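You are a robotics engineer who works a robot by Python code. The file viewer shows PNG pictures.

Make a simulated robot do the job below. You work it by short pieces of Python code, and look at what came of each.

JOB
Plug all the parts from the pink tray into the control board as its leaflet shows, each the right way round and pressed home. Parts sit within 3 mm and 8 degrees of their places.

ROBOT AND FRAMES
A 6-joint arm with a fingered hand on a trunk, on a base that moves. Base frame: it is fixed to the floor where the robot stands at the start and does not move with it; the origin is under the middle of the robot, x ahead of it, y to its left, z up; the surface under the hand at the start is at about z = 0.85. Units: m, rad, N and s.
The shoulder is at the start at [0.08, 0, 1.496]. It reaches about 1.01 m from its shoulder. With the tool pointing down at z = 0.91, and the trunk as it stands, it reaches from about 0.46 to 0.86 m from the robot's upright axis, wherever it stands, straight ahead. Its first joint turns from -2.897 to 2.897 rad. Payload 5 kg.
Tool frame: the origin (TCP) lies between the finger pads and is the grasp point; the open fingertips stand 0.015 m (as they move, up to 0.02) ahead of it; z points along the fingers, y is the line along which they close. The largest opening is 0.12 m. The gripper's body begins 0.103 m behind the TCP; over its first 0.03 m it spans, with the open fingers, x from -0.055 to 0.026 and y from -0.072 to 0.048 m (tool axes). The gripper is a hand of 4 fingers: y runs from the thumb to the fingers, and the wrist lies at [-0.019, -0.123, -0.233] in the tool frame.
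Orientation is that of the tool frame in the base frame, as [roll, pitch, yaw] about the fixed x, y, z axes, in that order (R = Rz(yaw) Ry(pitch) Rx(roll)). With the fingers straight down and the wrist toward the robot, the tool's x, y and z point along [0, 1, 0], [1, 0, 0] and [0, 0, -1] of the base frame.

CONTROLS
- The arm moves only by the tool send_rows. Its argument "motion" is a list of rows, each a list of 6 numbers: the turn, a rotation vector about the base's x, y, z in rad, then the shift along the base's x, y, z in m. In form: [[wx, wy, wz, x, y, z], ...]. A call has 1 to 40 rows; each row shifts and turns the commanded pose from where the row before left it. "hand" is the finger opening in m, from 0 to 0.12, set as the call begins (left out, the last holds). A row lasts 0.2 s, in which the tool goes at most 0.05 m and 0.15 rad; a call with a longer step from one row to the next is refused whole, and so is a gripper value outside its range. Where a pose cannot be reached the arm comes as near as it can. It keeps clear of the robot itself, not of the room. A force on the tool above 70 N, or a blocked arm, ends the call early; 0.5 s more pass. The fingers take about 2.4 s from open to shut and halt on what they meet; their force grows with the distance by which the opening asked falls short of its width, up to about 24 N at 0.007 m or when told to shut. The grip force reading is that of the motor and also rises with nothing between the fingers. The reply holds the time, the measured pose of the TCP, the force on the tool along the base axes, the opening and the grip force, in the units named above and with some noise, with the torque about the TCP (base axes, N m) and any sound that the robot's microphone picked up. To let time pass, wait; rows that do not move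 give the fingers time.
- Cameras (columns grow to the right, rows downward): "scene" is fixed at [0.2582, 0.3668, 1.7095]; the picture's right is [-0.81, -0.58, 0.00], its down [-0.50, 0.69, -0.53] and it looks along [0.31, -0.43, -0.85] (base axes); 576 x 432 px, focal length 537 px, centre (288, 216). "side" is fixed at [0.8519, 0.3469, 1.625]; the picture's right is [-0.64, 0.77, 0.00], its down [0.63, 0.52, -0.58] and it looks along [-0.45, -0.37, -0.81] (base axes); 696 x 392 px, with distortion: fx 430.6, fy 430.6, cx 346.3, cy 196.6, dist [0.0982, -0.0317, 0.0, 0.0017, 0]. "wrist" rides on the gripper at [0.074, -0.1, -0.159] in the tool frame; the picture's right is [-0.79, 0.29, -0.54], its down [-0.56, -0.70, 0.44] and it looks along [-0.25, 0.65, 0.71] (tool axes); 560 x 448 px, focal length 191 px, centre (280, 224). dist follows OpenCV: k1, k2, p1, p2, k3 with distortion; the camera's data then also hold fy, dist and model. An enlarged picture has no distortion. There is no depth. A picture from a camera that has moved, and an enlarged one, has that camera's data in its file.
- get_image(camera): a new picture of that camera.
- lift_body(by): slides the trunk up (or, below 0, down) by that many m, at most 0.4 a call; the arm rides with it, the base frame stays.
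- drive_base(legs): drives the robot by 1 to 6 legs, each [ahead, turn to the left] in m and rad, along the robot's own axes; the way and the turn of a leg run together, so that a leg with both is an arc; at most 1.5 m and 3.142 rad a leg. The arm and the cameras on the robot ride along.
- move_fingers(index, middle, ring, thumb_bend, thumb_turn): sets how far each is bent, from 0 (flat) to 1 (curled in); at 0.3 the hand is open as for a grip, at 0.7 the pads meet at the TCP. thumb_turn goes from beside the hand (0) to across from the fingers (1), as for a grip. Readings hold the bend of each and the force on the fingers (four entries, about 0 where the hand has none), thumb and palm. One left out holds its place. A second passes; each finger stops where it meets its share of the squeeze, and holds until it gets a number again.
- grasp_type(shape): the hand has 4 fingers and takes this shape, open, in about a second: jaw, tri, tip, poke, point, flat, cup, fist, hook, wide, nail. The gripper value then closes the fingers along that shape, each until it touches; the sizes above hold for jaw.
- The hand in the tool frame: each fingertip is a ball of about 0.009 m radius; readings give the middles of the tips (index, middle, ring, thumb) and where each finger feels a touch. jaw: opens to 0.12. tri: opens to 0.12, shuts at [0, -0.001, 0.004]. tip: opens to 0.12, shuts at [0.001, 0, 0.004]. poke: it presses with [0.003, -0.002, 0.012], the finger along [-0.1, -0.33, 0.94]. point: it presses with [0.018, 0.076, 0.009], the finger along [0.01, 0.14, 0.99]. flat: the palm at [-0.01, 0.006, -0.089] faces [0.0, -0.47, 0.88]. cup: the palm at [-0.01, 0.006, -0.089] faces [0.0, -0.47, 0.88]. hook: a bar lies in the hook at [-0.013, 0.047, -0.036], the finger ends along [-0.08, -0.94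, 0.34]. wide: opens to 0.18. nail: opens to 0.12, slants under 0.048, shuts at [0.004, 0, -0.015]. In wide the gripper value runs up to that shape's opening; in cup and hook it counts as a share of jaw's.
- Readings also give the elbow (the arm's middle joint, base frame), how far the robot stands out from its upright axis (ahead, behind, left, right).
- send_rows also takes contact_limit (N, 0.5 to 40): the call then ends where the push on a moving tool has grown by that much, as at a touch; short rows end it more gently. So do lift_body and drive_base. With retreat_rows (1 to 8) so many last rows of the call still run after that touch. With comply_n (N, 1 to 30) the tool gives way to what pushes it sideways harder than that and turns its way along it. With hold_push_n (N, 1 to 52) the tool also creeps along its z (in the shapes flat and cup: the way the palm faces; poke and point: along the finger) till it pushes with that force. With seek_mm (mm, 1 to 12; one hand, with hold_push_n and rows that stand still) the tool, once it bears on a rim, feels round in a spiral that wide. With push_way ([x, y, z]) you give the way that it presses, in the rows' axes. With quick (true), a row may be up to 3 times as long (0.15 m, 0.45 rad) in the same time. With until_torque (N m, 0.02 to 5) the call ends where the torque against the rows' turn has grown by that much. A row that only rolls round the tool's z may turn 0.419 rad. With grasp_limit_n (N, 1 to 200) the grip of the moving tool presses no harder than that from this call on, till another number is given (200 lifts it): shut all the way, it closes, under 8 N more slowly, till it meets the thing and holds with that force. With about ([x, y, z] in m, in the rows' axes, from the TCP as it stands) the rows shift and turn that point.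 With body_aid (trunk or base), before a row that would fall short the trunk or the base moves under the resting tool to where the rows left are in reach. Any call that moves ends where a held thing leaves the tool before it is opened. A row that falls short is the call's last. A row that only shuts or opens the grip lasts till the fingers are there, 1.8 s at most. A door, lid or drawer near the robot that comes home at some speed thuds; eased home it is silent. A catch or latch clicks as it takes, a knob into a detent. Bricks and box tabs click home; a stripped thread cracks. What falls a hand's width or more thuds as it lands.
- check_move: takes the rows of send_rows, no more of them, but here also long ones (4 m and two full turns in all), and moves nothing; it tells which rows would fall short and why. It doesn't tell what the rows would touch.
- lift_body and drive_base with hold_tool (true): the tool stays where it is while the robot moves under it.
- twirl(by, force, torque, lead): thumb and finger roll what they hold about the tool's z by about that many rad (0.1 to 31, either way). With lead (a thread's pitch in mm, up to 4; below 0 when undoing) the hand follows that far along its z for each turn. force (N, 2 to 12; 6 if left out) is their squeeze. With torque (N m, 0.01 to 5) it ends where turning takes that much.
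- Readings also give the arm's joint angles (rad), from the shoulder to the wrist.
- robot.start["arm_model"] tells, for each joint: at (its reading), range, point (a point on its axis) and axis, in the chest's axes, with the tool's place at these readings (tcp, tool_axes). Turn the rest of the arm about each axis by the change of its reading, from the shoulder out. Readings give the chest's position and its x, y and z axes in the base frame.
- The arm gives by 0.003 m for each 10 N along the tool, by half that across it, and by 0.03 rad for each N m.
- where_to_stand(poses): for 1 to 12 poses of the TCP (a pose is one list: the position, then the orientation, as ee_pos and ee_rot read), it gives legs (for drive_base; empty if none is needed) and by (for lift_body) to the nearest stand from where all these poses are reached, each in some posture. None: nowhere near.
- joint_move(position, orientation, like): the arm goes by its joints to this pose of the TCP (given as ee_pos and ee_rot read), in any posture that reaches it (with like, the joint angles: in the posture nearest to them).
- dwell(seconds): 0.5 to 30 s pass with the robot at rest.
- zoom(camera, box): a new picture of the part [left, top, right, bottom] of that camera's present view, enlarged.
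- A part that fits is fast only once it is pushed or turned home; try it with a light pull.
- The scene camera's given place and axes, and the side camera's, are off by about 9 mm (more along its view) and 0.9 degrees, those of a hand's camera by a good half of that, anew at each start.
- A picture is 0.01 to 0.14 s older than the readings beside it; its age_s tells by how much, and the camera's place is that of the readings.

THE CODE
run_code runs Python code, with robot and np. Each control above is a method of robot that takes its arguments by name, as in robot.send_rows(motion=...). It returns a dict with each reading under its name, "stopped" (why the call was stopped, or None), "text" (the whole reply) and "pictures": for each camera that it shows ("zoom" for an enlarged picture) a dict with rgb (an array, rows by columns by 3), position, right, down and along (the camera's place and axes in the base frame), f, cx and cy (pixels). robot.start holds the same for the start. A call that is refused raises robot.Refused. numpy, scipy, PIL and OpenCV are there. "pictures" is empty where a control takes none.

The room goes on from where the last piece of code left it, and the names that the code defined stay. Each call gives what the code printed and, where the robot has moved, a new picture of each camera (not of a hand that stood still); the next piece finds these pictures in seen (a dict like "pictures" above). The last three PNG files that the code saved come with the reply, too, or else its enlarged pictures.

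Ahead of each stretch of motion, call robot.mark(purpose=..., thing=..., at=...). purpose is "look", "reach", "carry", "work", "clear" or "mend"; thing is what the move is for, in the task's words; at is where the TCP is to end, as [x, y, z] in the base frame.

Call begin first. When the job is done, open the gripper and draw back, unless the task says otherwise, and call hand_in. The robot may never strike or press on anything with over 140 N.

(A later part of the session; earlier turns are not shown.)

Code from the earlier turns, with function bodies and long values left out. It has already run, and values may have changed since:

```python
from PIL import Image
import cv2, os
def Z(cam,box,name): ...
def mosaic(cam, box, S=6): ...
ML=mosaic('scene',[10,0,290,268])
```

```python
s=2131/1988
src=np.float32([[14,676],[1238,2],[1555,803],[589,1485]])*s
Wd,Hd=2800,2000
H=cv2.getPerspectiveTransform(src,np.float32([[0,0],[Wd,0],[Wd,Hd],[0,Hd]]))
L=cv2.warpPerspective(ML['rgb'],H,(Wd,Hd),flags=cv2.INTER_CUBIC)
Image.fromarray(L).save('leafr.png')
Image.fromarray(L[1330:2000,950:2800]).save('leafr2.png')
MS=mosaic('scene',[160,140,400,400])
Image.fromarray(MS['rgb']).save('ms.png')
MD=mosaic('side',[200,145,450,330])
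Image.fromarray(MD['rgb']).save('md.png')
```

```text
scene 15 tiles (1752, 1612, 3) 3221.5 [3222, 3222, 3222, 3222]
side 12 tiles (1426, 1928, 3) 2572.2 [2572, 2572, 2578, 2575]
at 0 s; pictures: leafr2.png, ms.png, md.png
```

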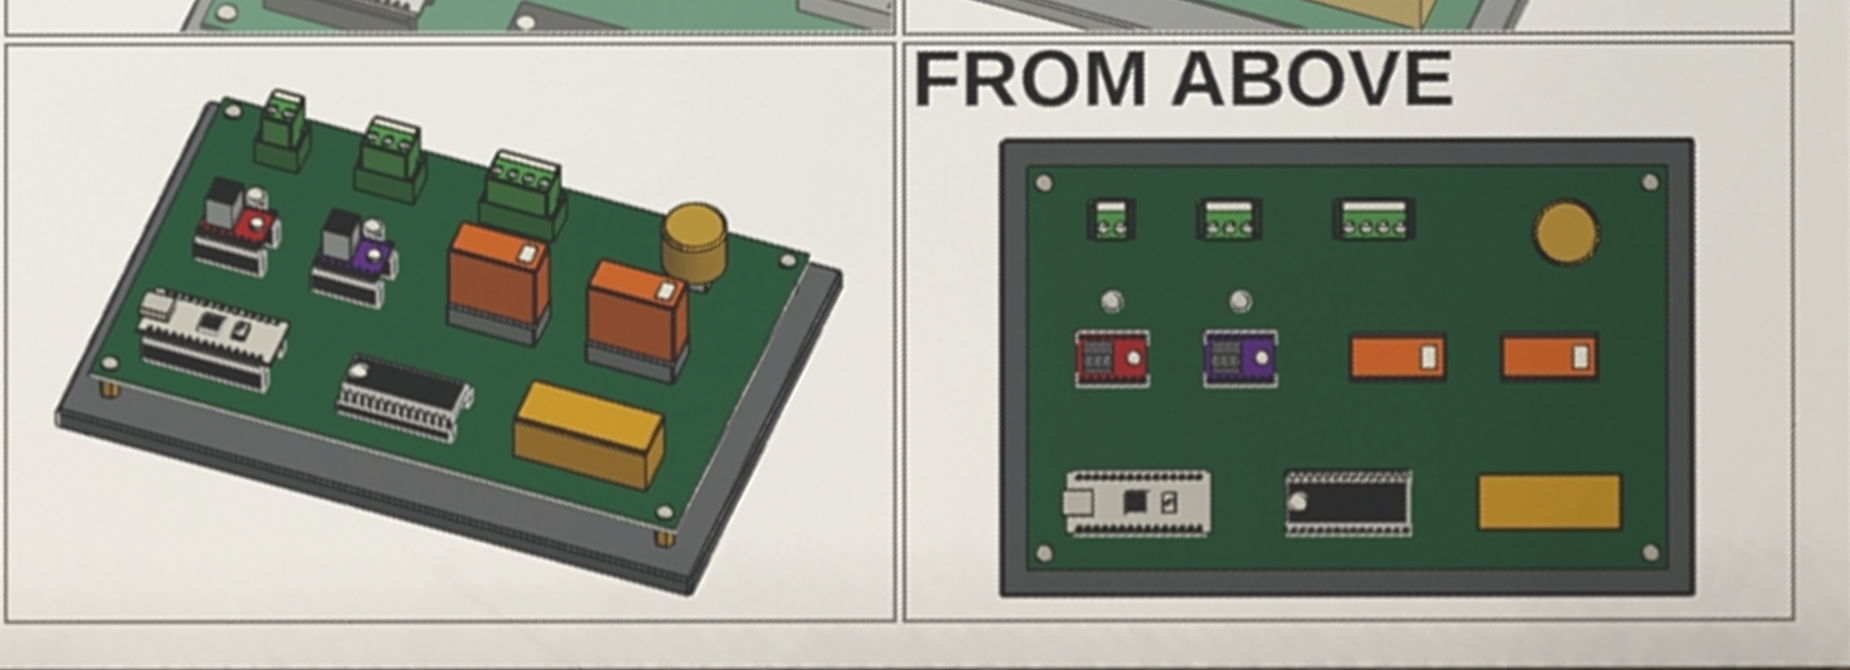

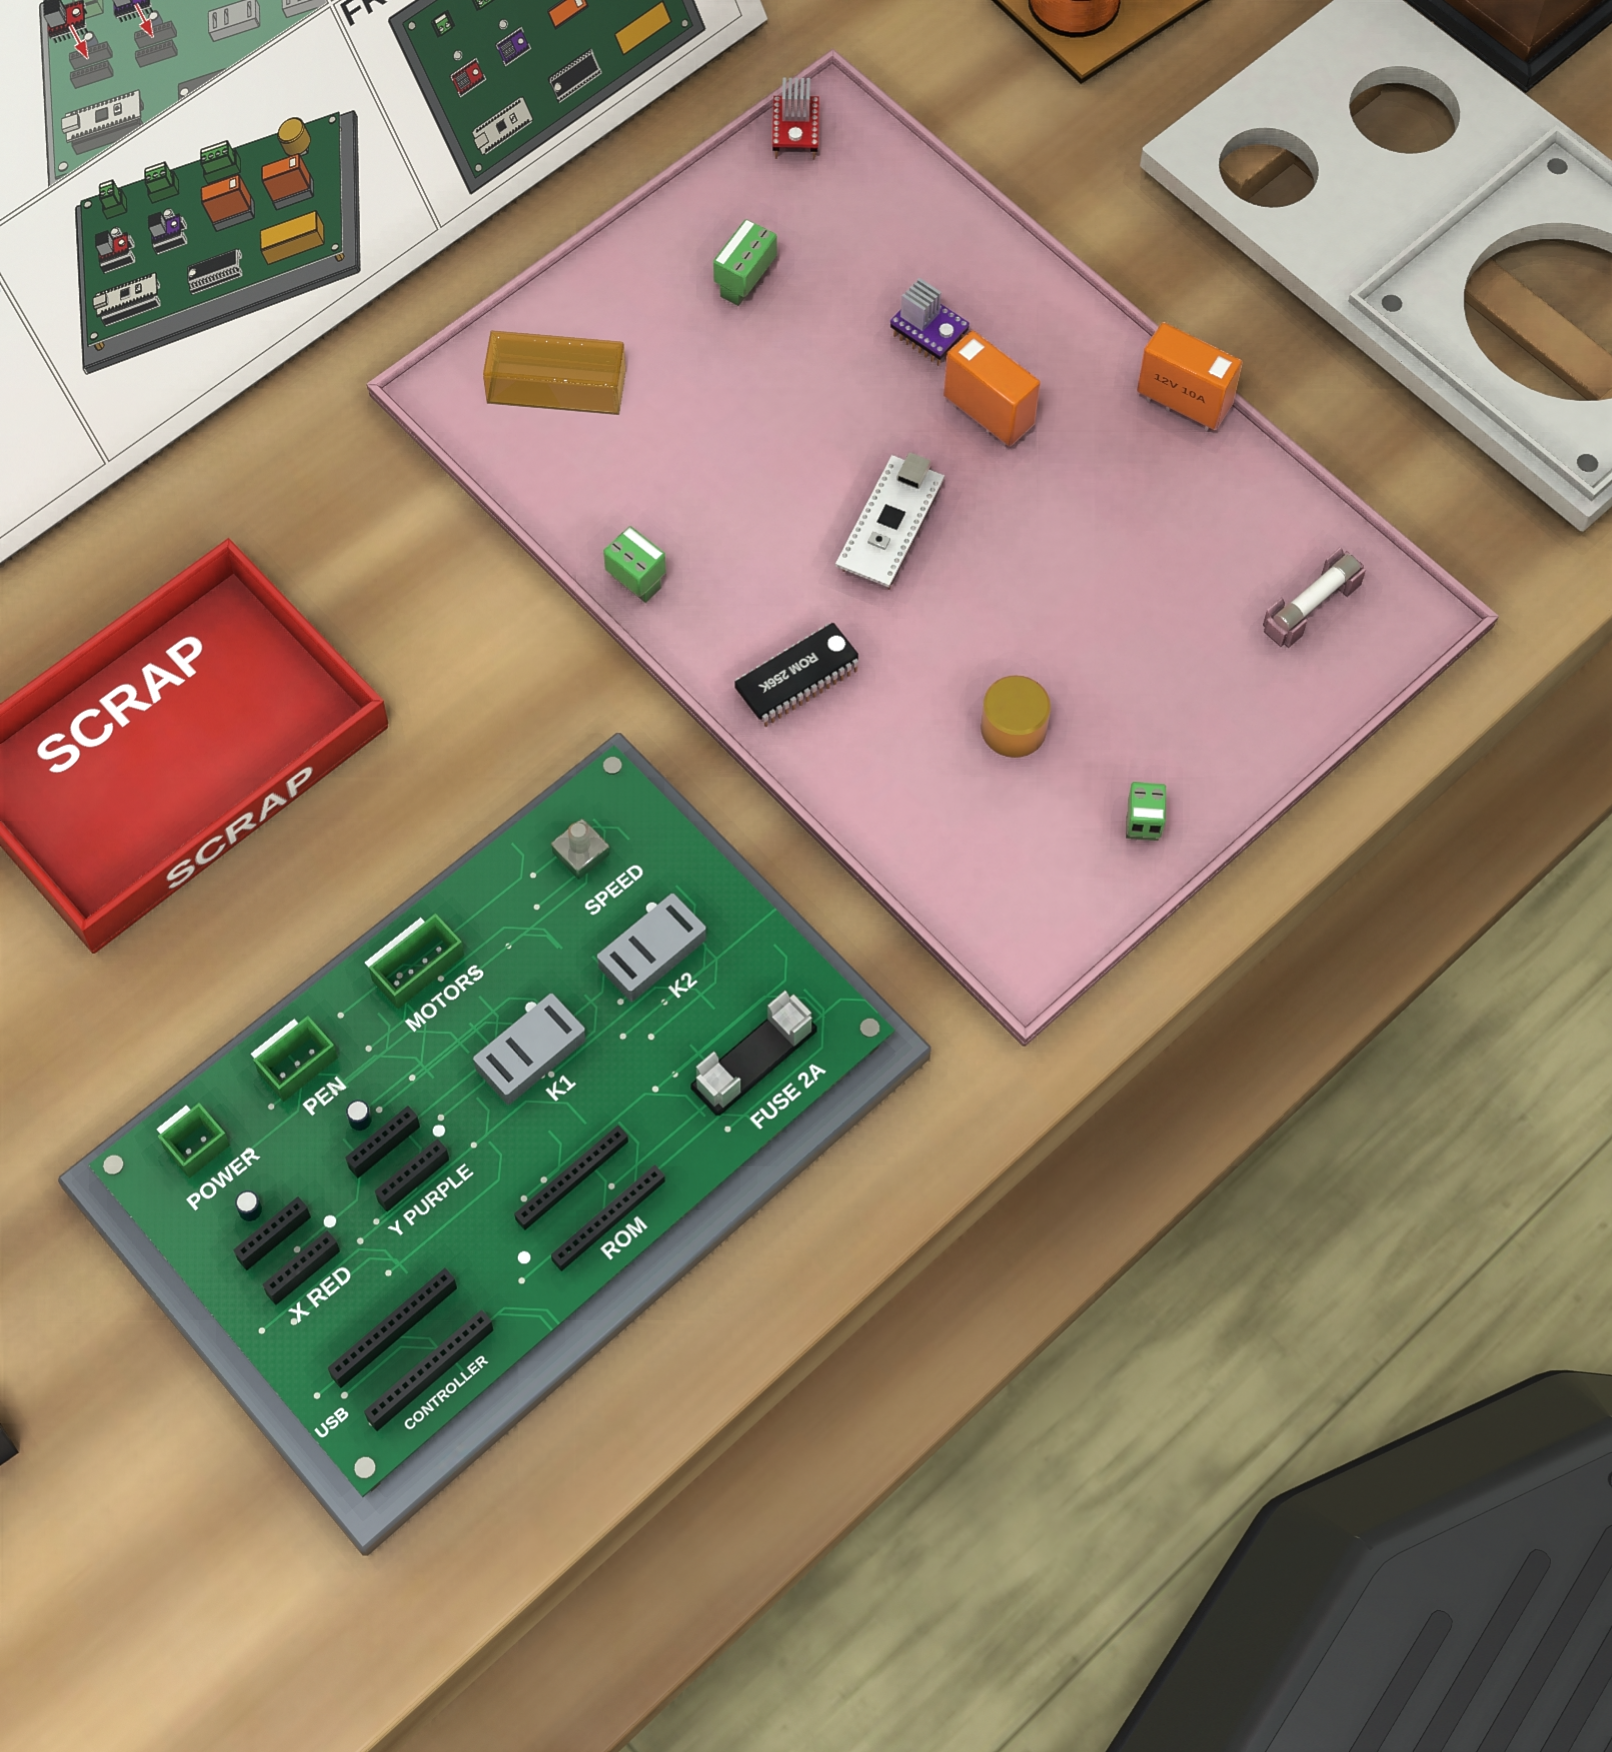

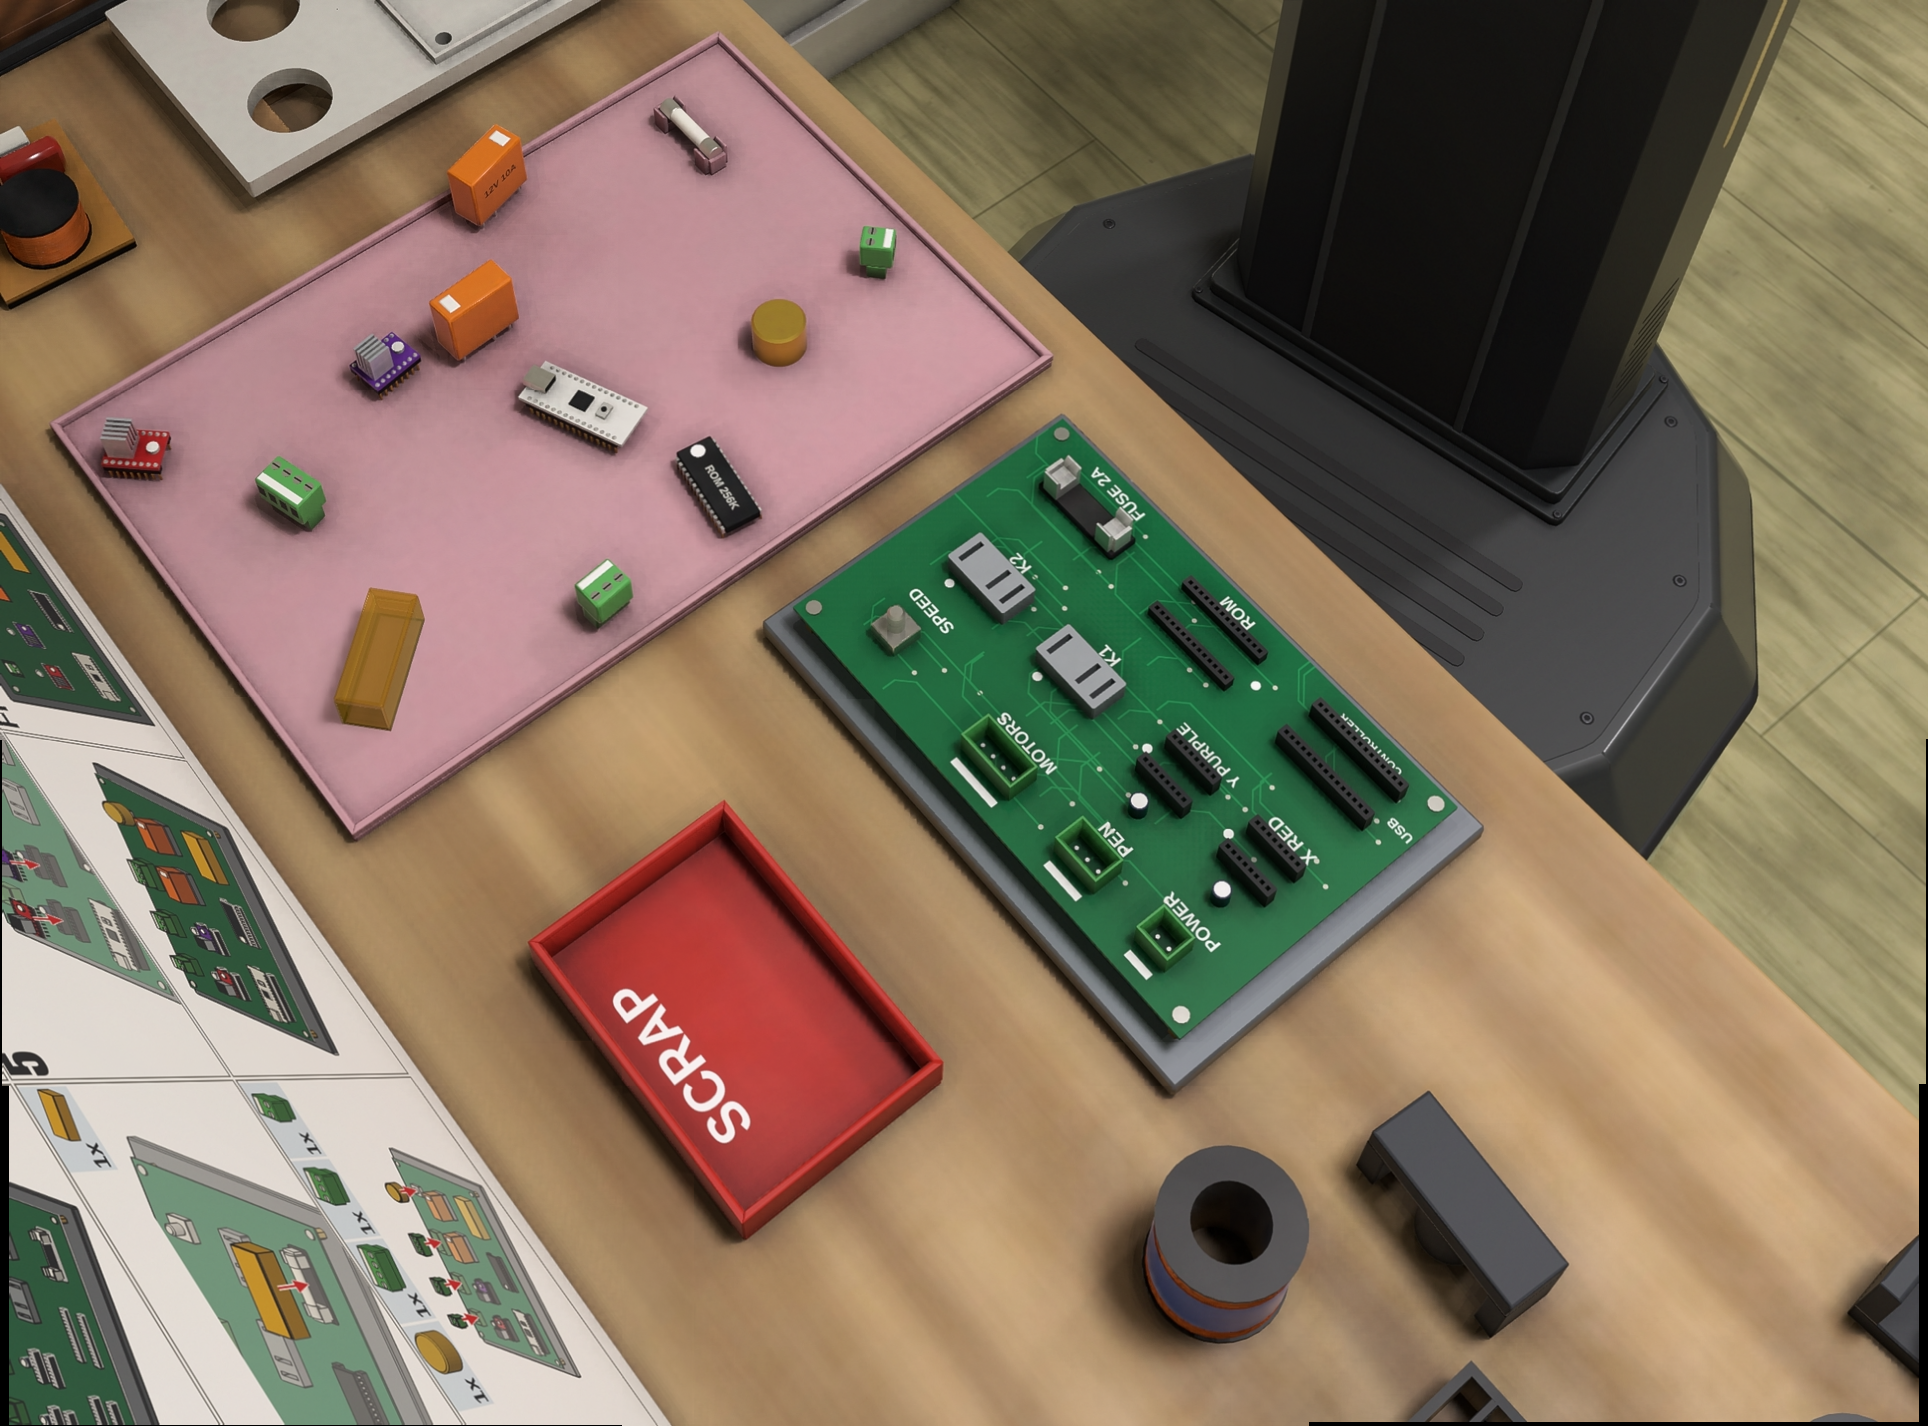

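View /workdir/runs/start0/leafr.png

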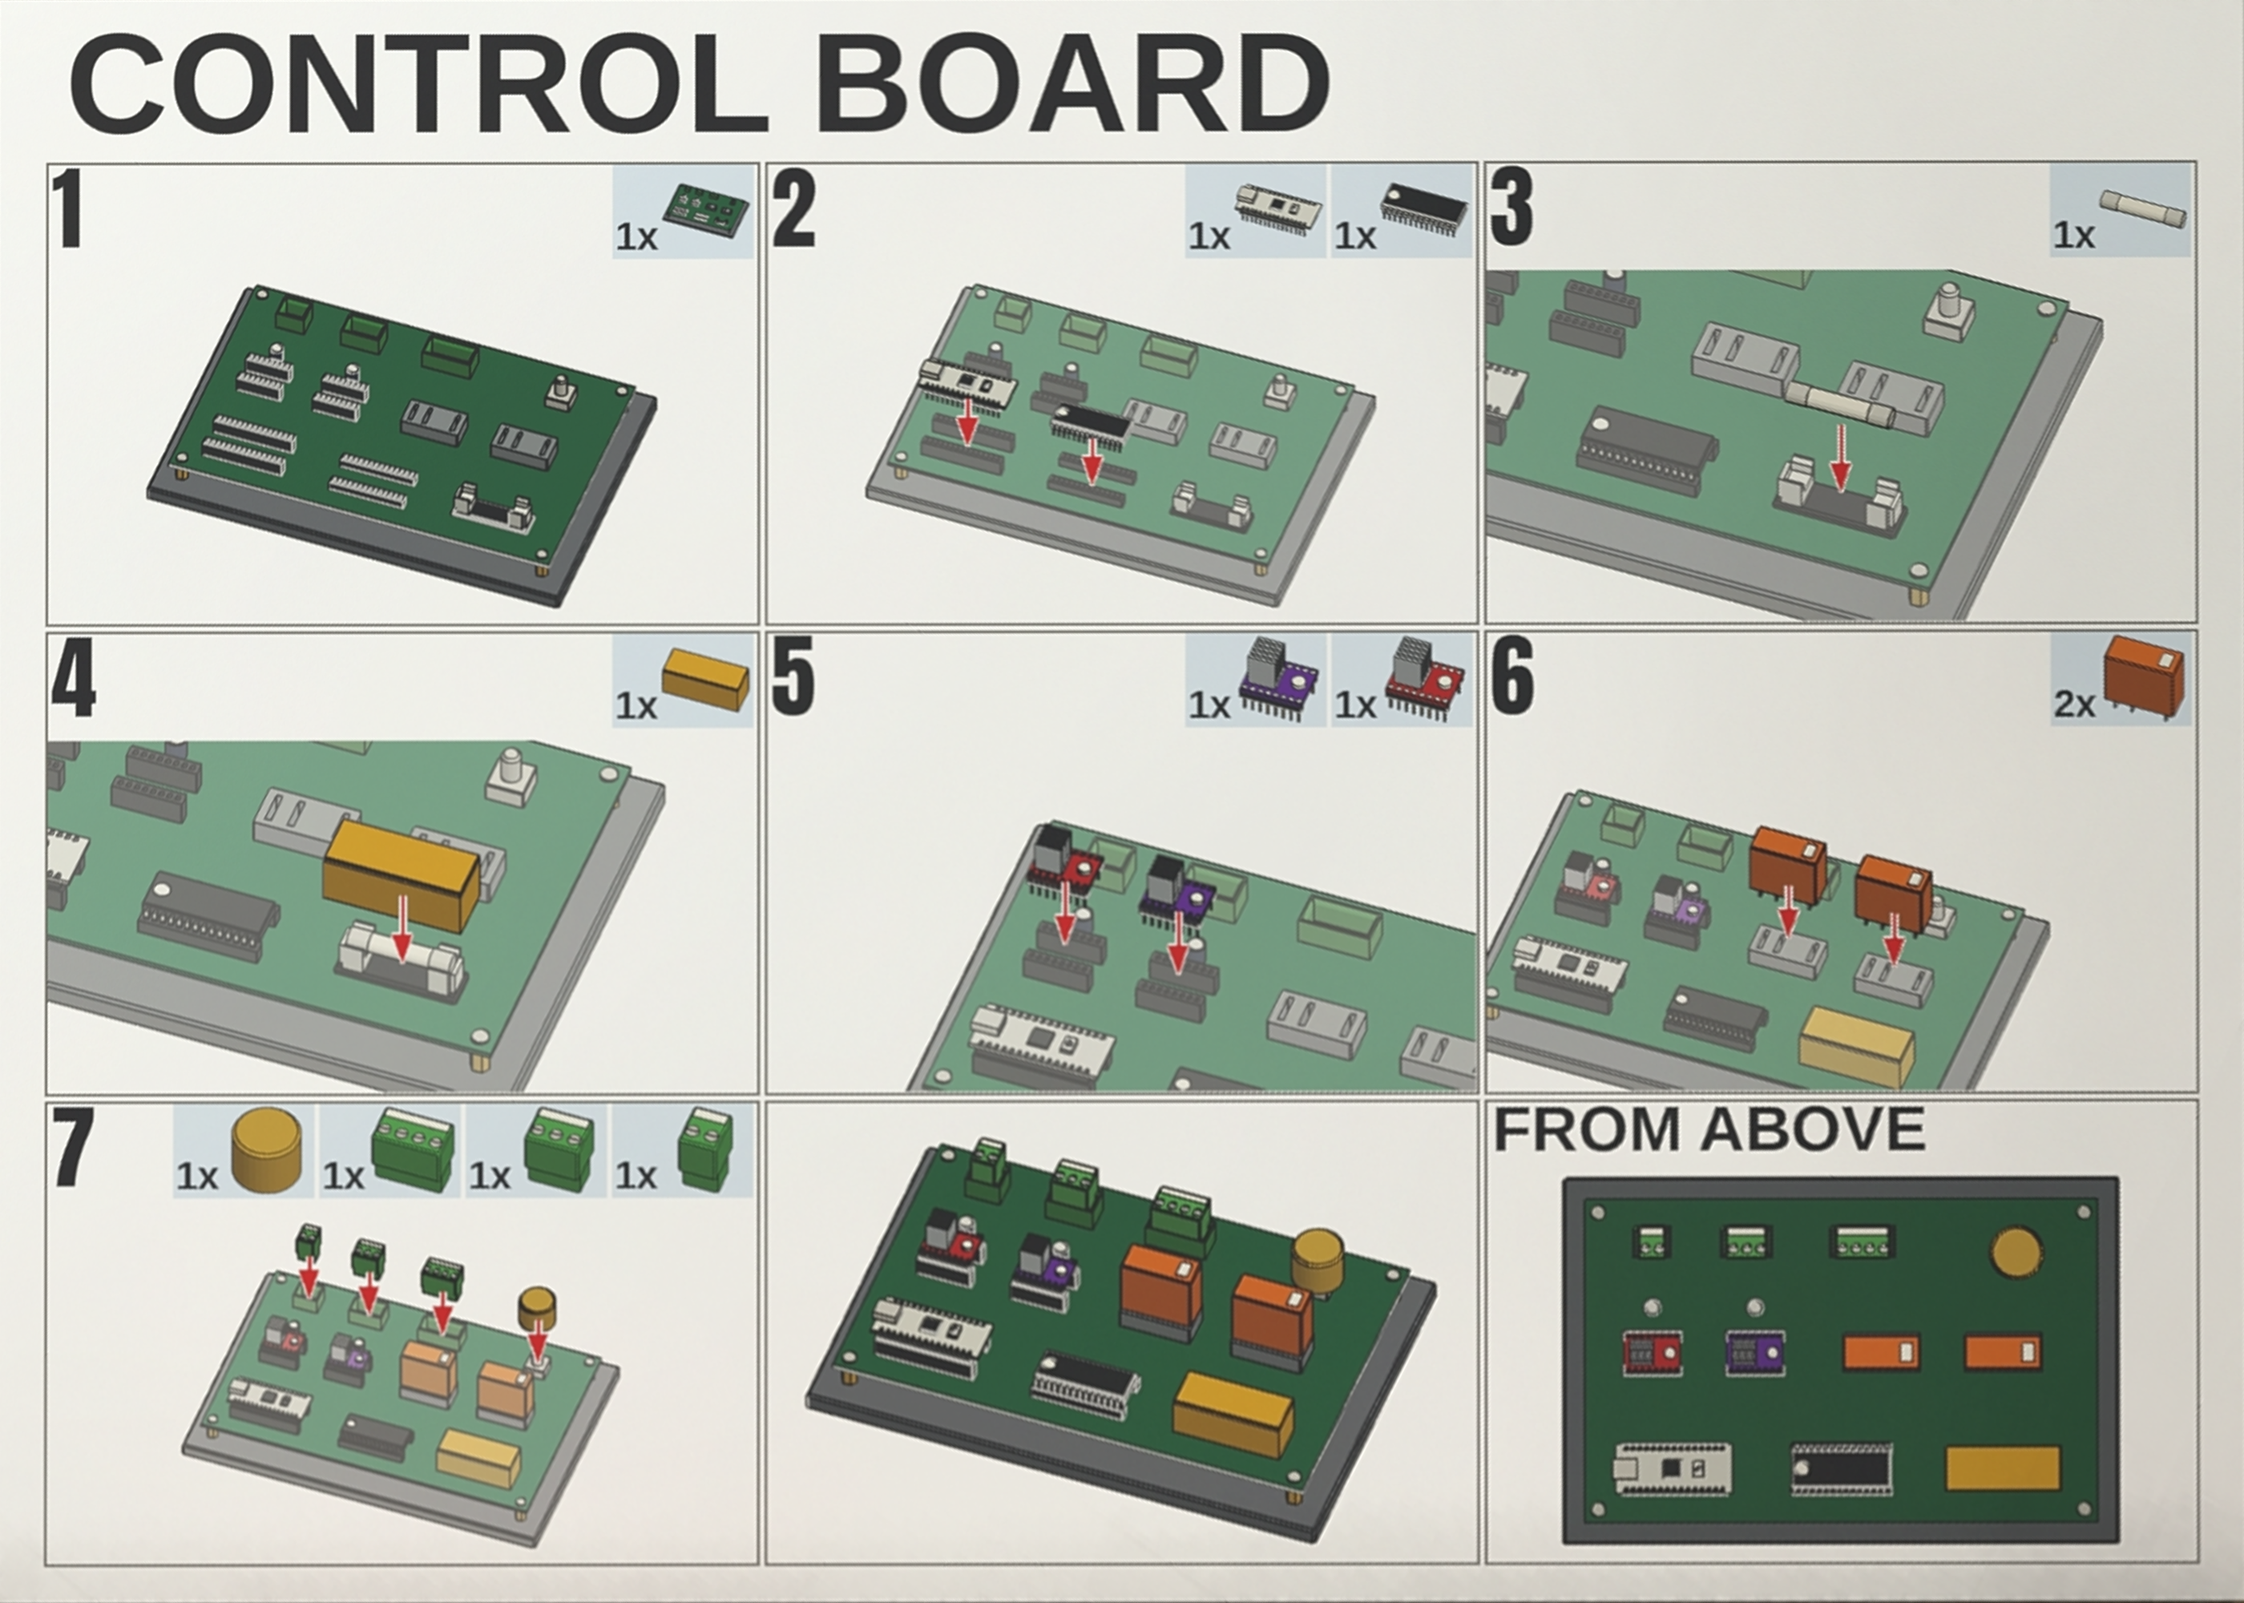

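View /workdir/runs/start0/ms.png

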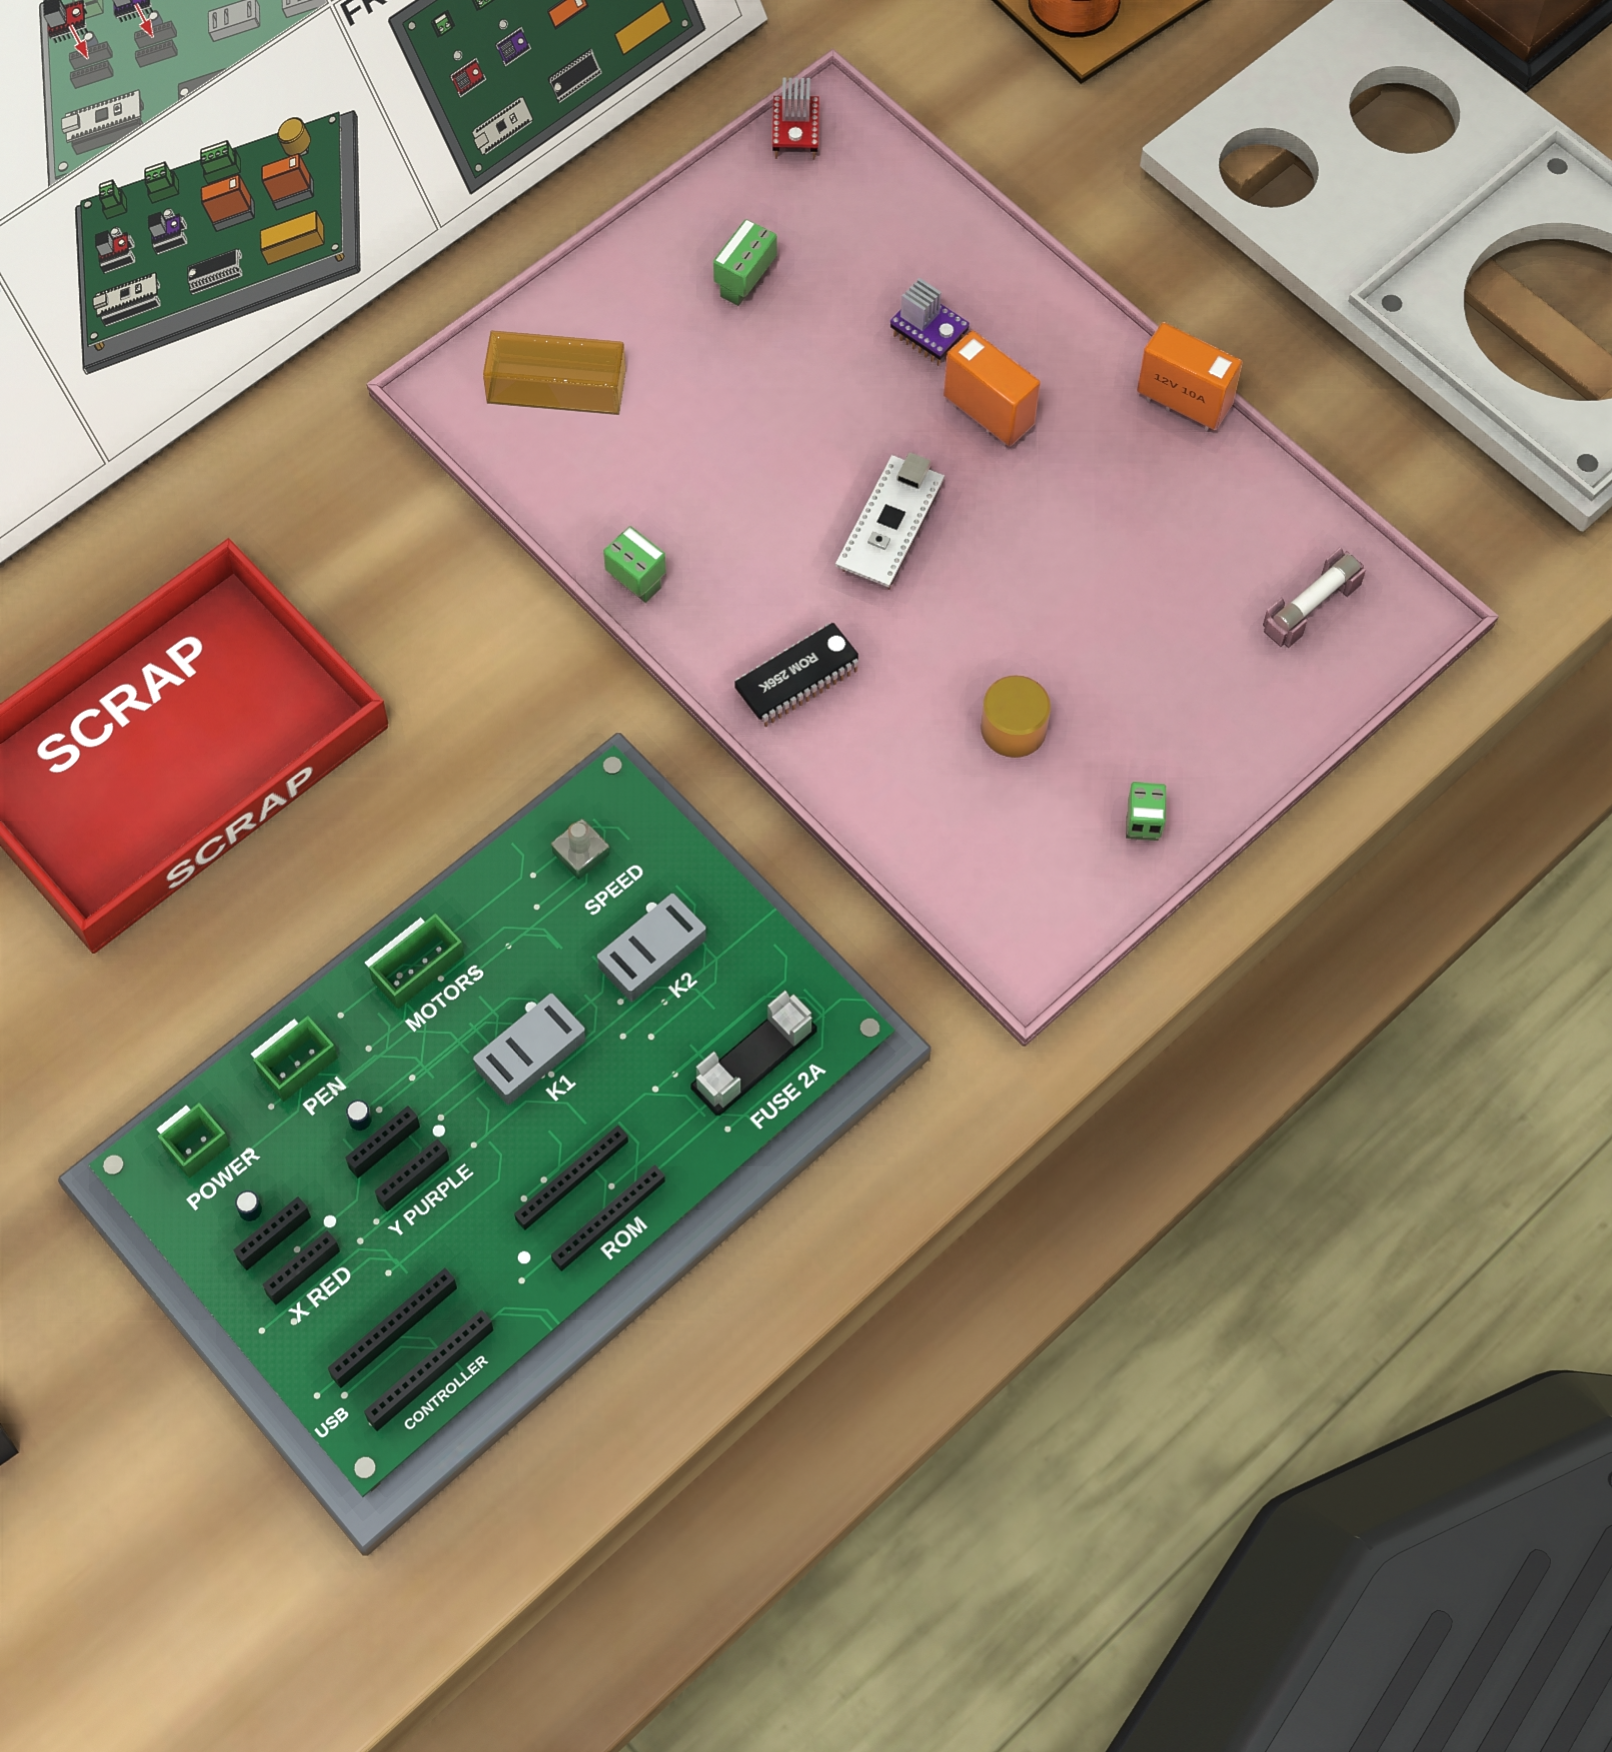

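View /workdir/runs/start0/md.png

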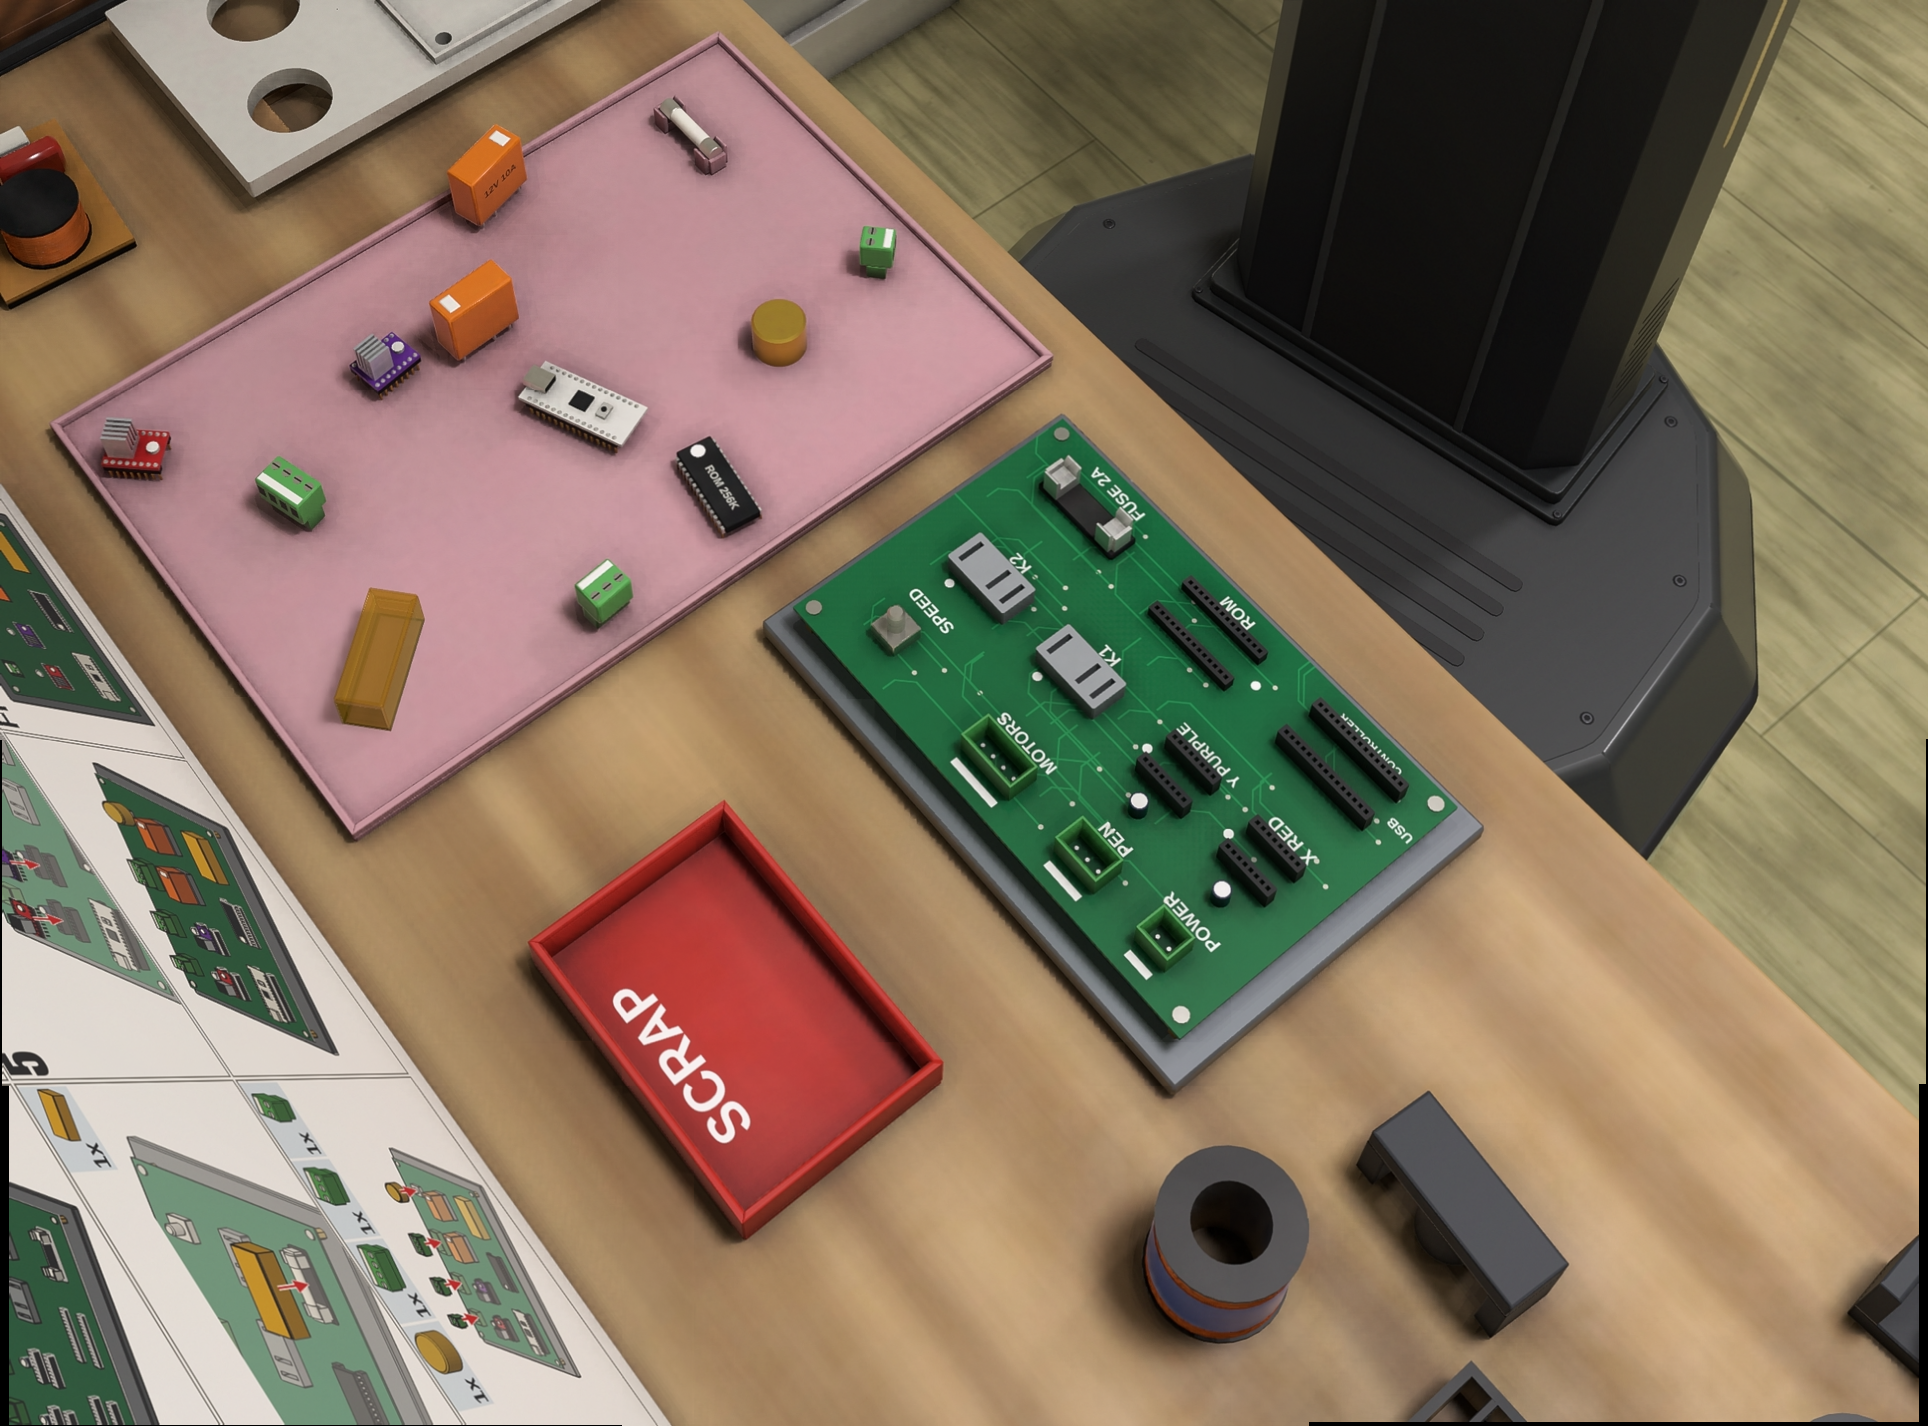

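```python
import pickle
from scipy.spatial.transform import Rotation as Rot
from scipy.optimize import least_squares
np.set_printoptions(precision=4,suppress=True,linewidth=160)
print(robot.start['arm_model'])
print({k:v for k,v in robot.start['pictures']['wrist'].items() if k!='rgb'})
MW0=mosaic('wrist',[0,110,240,340])
Image.fromarray(MW0['rgb']).save('mw0.png')
def camR(c): return np.array([c['right'],c['down'],c['along']])  # world->cam
def proj(c,P):
    q=(np.atleast_2d(P)-c['position'])@camR(c).T
    return np.squeeze(np.c_[c['f']*q[:,0]/q[:,2]+c['cx'],c['f']*q[:,1]/q[:,2]+c['cy']])
def ray(c,uv):
    d=np.linalg.solve(camR(c),np.array([(uv[0]-c['cx'])/c['f'],(uv[1]-c['cy'])/c['f'],1.0]))
    return d/np.linalg.norm(d)
def onz(c,uv,z):
    d=ray(c,uv); return c['position']+d*(z-c['position'][2])/d[2]
def tri(obs):
    A=np.zeros((3,3));b=np.zeros(3)
    for c,uv in obs:
        d=ray(c,uv);M=np.eye(3)-np.outer(d,d);A+=M;b+=M@c['position']
    P=np.linalg.solve(A,b)
    e=[np.linalg.norm(np.cross(P-c['position'],ray(c,uv))) for c,uv in obs]
    return P,np.array(e)*1000
for n,a,b in [('s1',(612,765),(813,607)),('s2',(870,1027),(1062,433)),('s3',(365,1467),(1436,803)),('s4',(113,1164),(1181,1014)),('romdot',(836,643),(698,451)),('red',(795,133),(152,447)),('tray',(1497,618),(719,33)),('tray',(369,387),(355,835))]:
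    print(n,*tri([(MS,a),(MD,b)]))
```

```text
{'at': [0.93462, 0.35238, 0.0, 1.90433, 0.51993, -1.80223, -0.69464], 'range': [[-2.86234, 2.86234], [-1.15192, 2.16421], [0.0, 0.0], [0.03491, 2.56563], [-2.86234, 2.86234], [-2.00713, 2.00713], [-3.00197, 3.00197]], 'point': [[0.0799, 0.0002, 0.1051], [0.0799, 0.0002, 0.0001], [0.1049, -0.0337, -0.1146], [0.185, -0.1421, -0.3686], [0.2495, -0.2295, -0.3297], [0.3558, -0.3734, -0.1833], [0.3979, -0.3734, -0.2392]], 'axis': [[0.0001, -0.0001, -1.0], [-0.8044, -0.5941, 0.0], [0.0, 0.0, 0.0], [-0.8044, -0.5941, 0.0], [0.4597, -0.6225, 0.6334], [-0.5111, -0.7687, -0.3845], [0.6014, -0.0003, -0.7989]], 'slides': [False, False, False, False, False, False, False], 'tcp': [0.4786, -0.3541, -0.4164], 'tool_axes': [[-0.0003, 1.0, -0.0007], [1.0, 0.0003, -0.0005], [-0.0005, -0.0007, -1.0]]}
{'position': array([ 0.3795, -0.2814,  1.2377]), 'right': array([ 0.2885, -0.789 ,  0.5425]), 'down': array([-0.7005, -0.5602, -0.4422]), 'along': array([ 0.6527, -0.2524, -0.7143]), 'f': 190.6, 'cx': 280.0, 'cy': 224.0, 'age_s': 0.025}
wrist 12 tiles (1657, 1567, 3) 1142.9 [1143, 1143, 1143, 1143]
s1 [0.5384 0.0596 0.8633] [4.4784 4.4784]
s2 [0.4308 0.0831 0.8658] [4.6791 4.6791]
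s3 [0.468  0.2589 0.8667] [5.7441 5.7441]
s4 [0.5754 0.236  0.8649] [5.716 5.716]
romdot [ 0.5117 -0.0165  0.8525] [4.3148 4.3148]
red [ 0.6338 -0.1675  0.8517] [3.4754 3.4754]
tray [ 0.3548 -0.1444  0.847 ] [3.6571 3.6571]
tray [ 0.6895 -0.0095  0.8424] [4.6469 4.6469]
at 0 s; pictures: mw0.png
```

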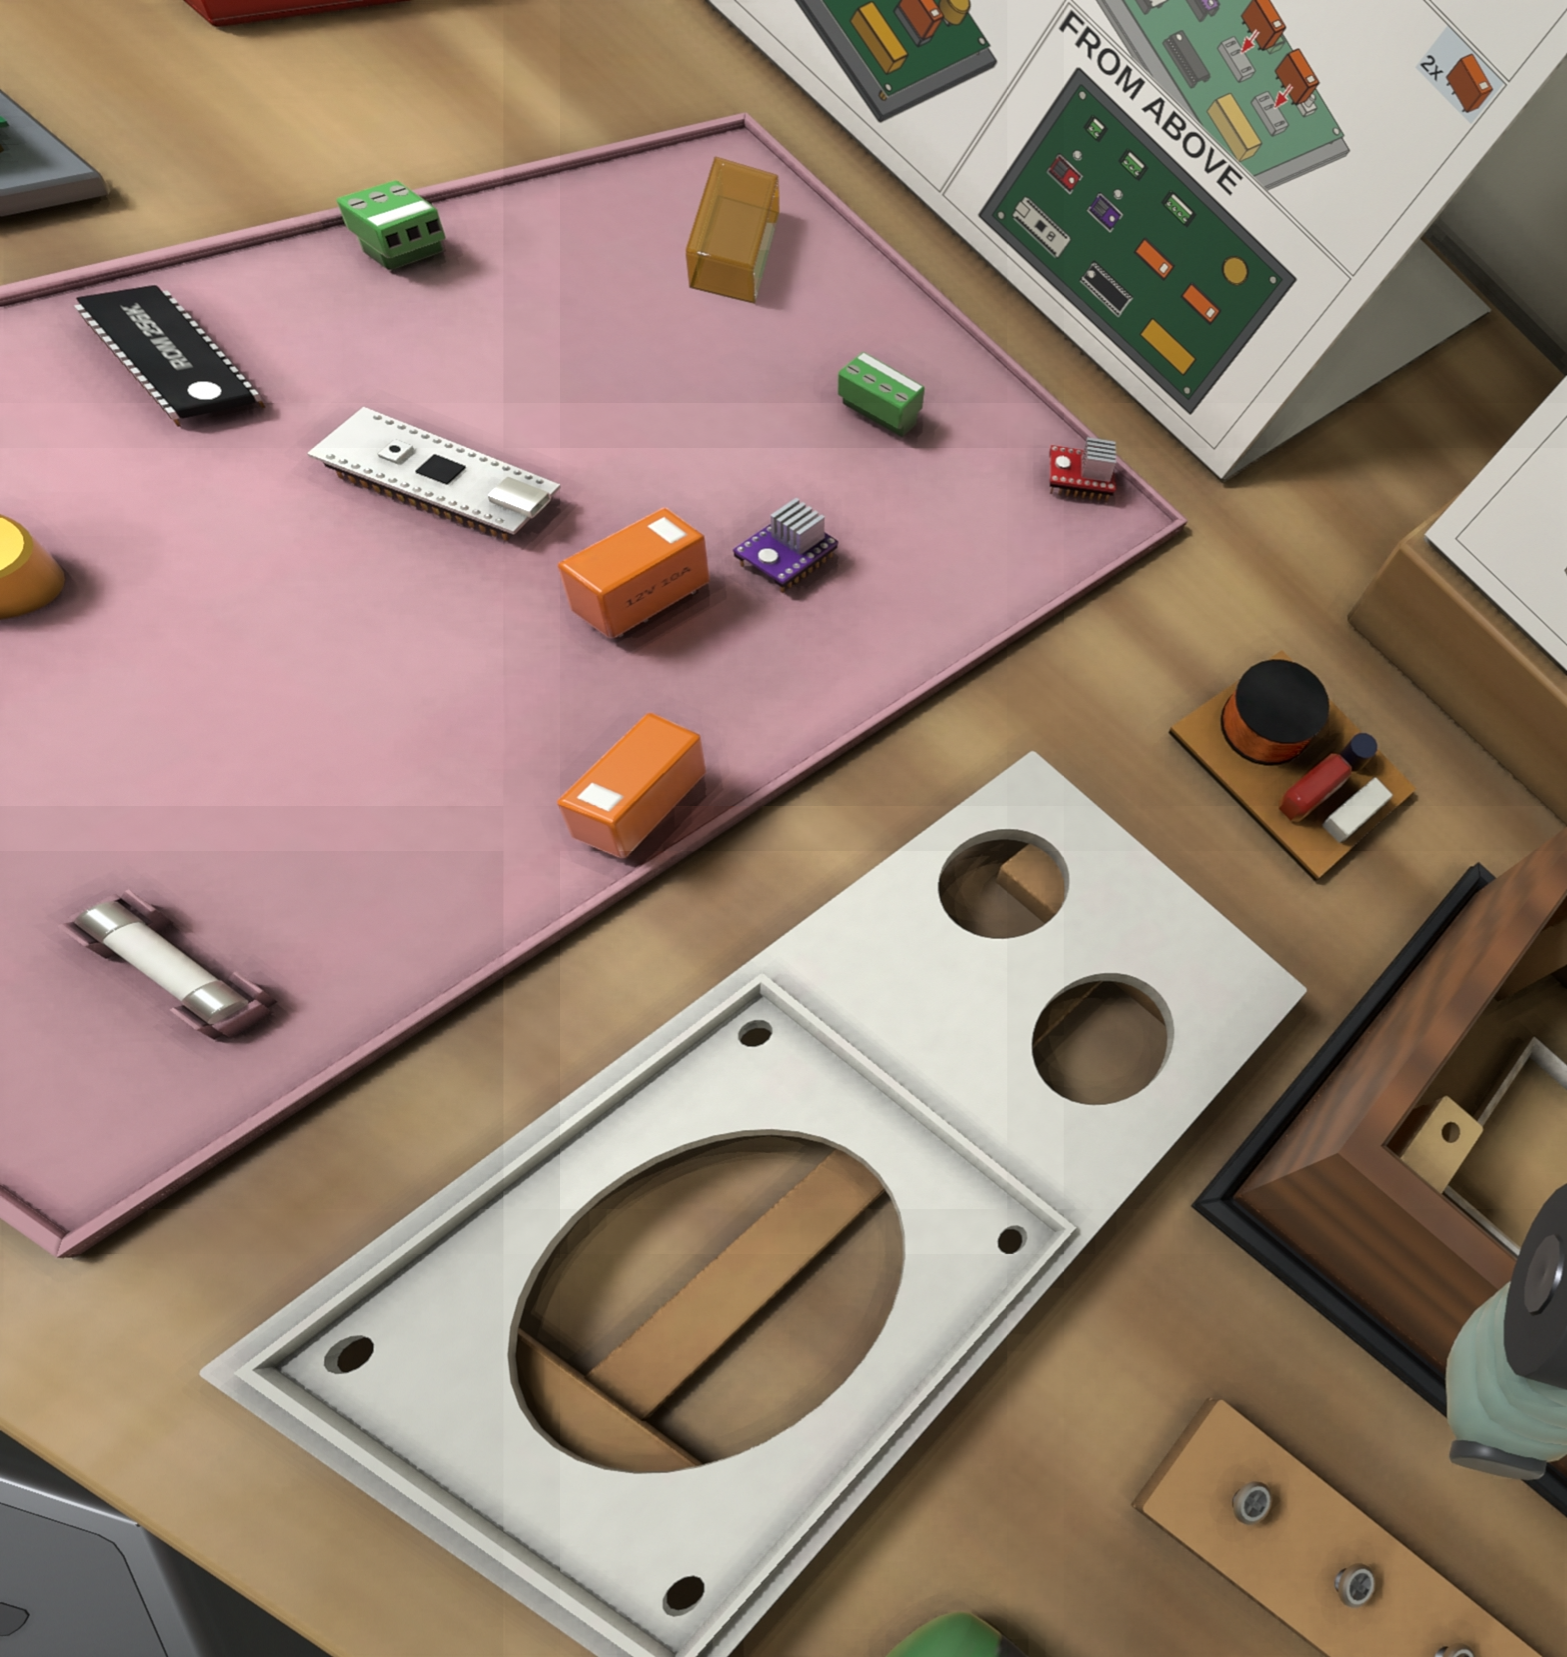

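```python
HS=mosaic('scene',[370,0,530,110]); Image.fromarray(HS['rgb']).save('hs.png')
HD=mosaic('side',[120,0,320,110]); Image.fromarray(HD['rgb']).save('hd.png')
HW=mosaic('wrist',[225,160,390,370]); Image.fromarray(HW['rgb']).save('hw.png')
st=robot.start
R0=Rot.from_euler('xyz',st['ee_rot']).as_matrix(); p0=np.array(st['ee_pos'])
tips=np.array(st['fingertips'])@R0.T+p0
for c in (HS,HD,HW): print(proj(c,tips))
print(st['ee_pos'],st['ee_rot'])
```

```text
scene 4 tiles (820, 1094, 3) 3221.5 [3222, 3222, 3222, 3222]
side 4 tiles (737, 1312, 3) 2597.4 [2597, 2621, 2578, 2594]
wrist 8 tiles (1657, 1063, 3) 1142.9 [1143, 1143, 1143, 1143]
[[139.2563 250.9712]
 [174.4577 213.5724]
 [214.3653 158.1361]
 [584.5434 426.2559]]
[[289.1011 453.1193]
 [247.7946 430.1747]
 [201.3681 389.3928]
 [595.3696 240.6331]]
[[ 385.1533  341.7221]
 [ 459.7333  401.5403]
 [ 550.7446  445.9678]
 [ 174.5782 1058.8061]]
[0.4786, -0.3543, 1.079] [-3.141, -0.001, 1.57]
at 0 s; pictures: hs.png, hd.png, hw.png
```

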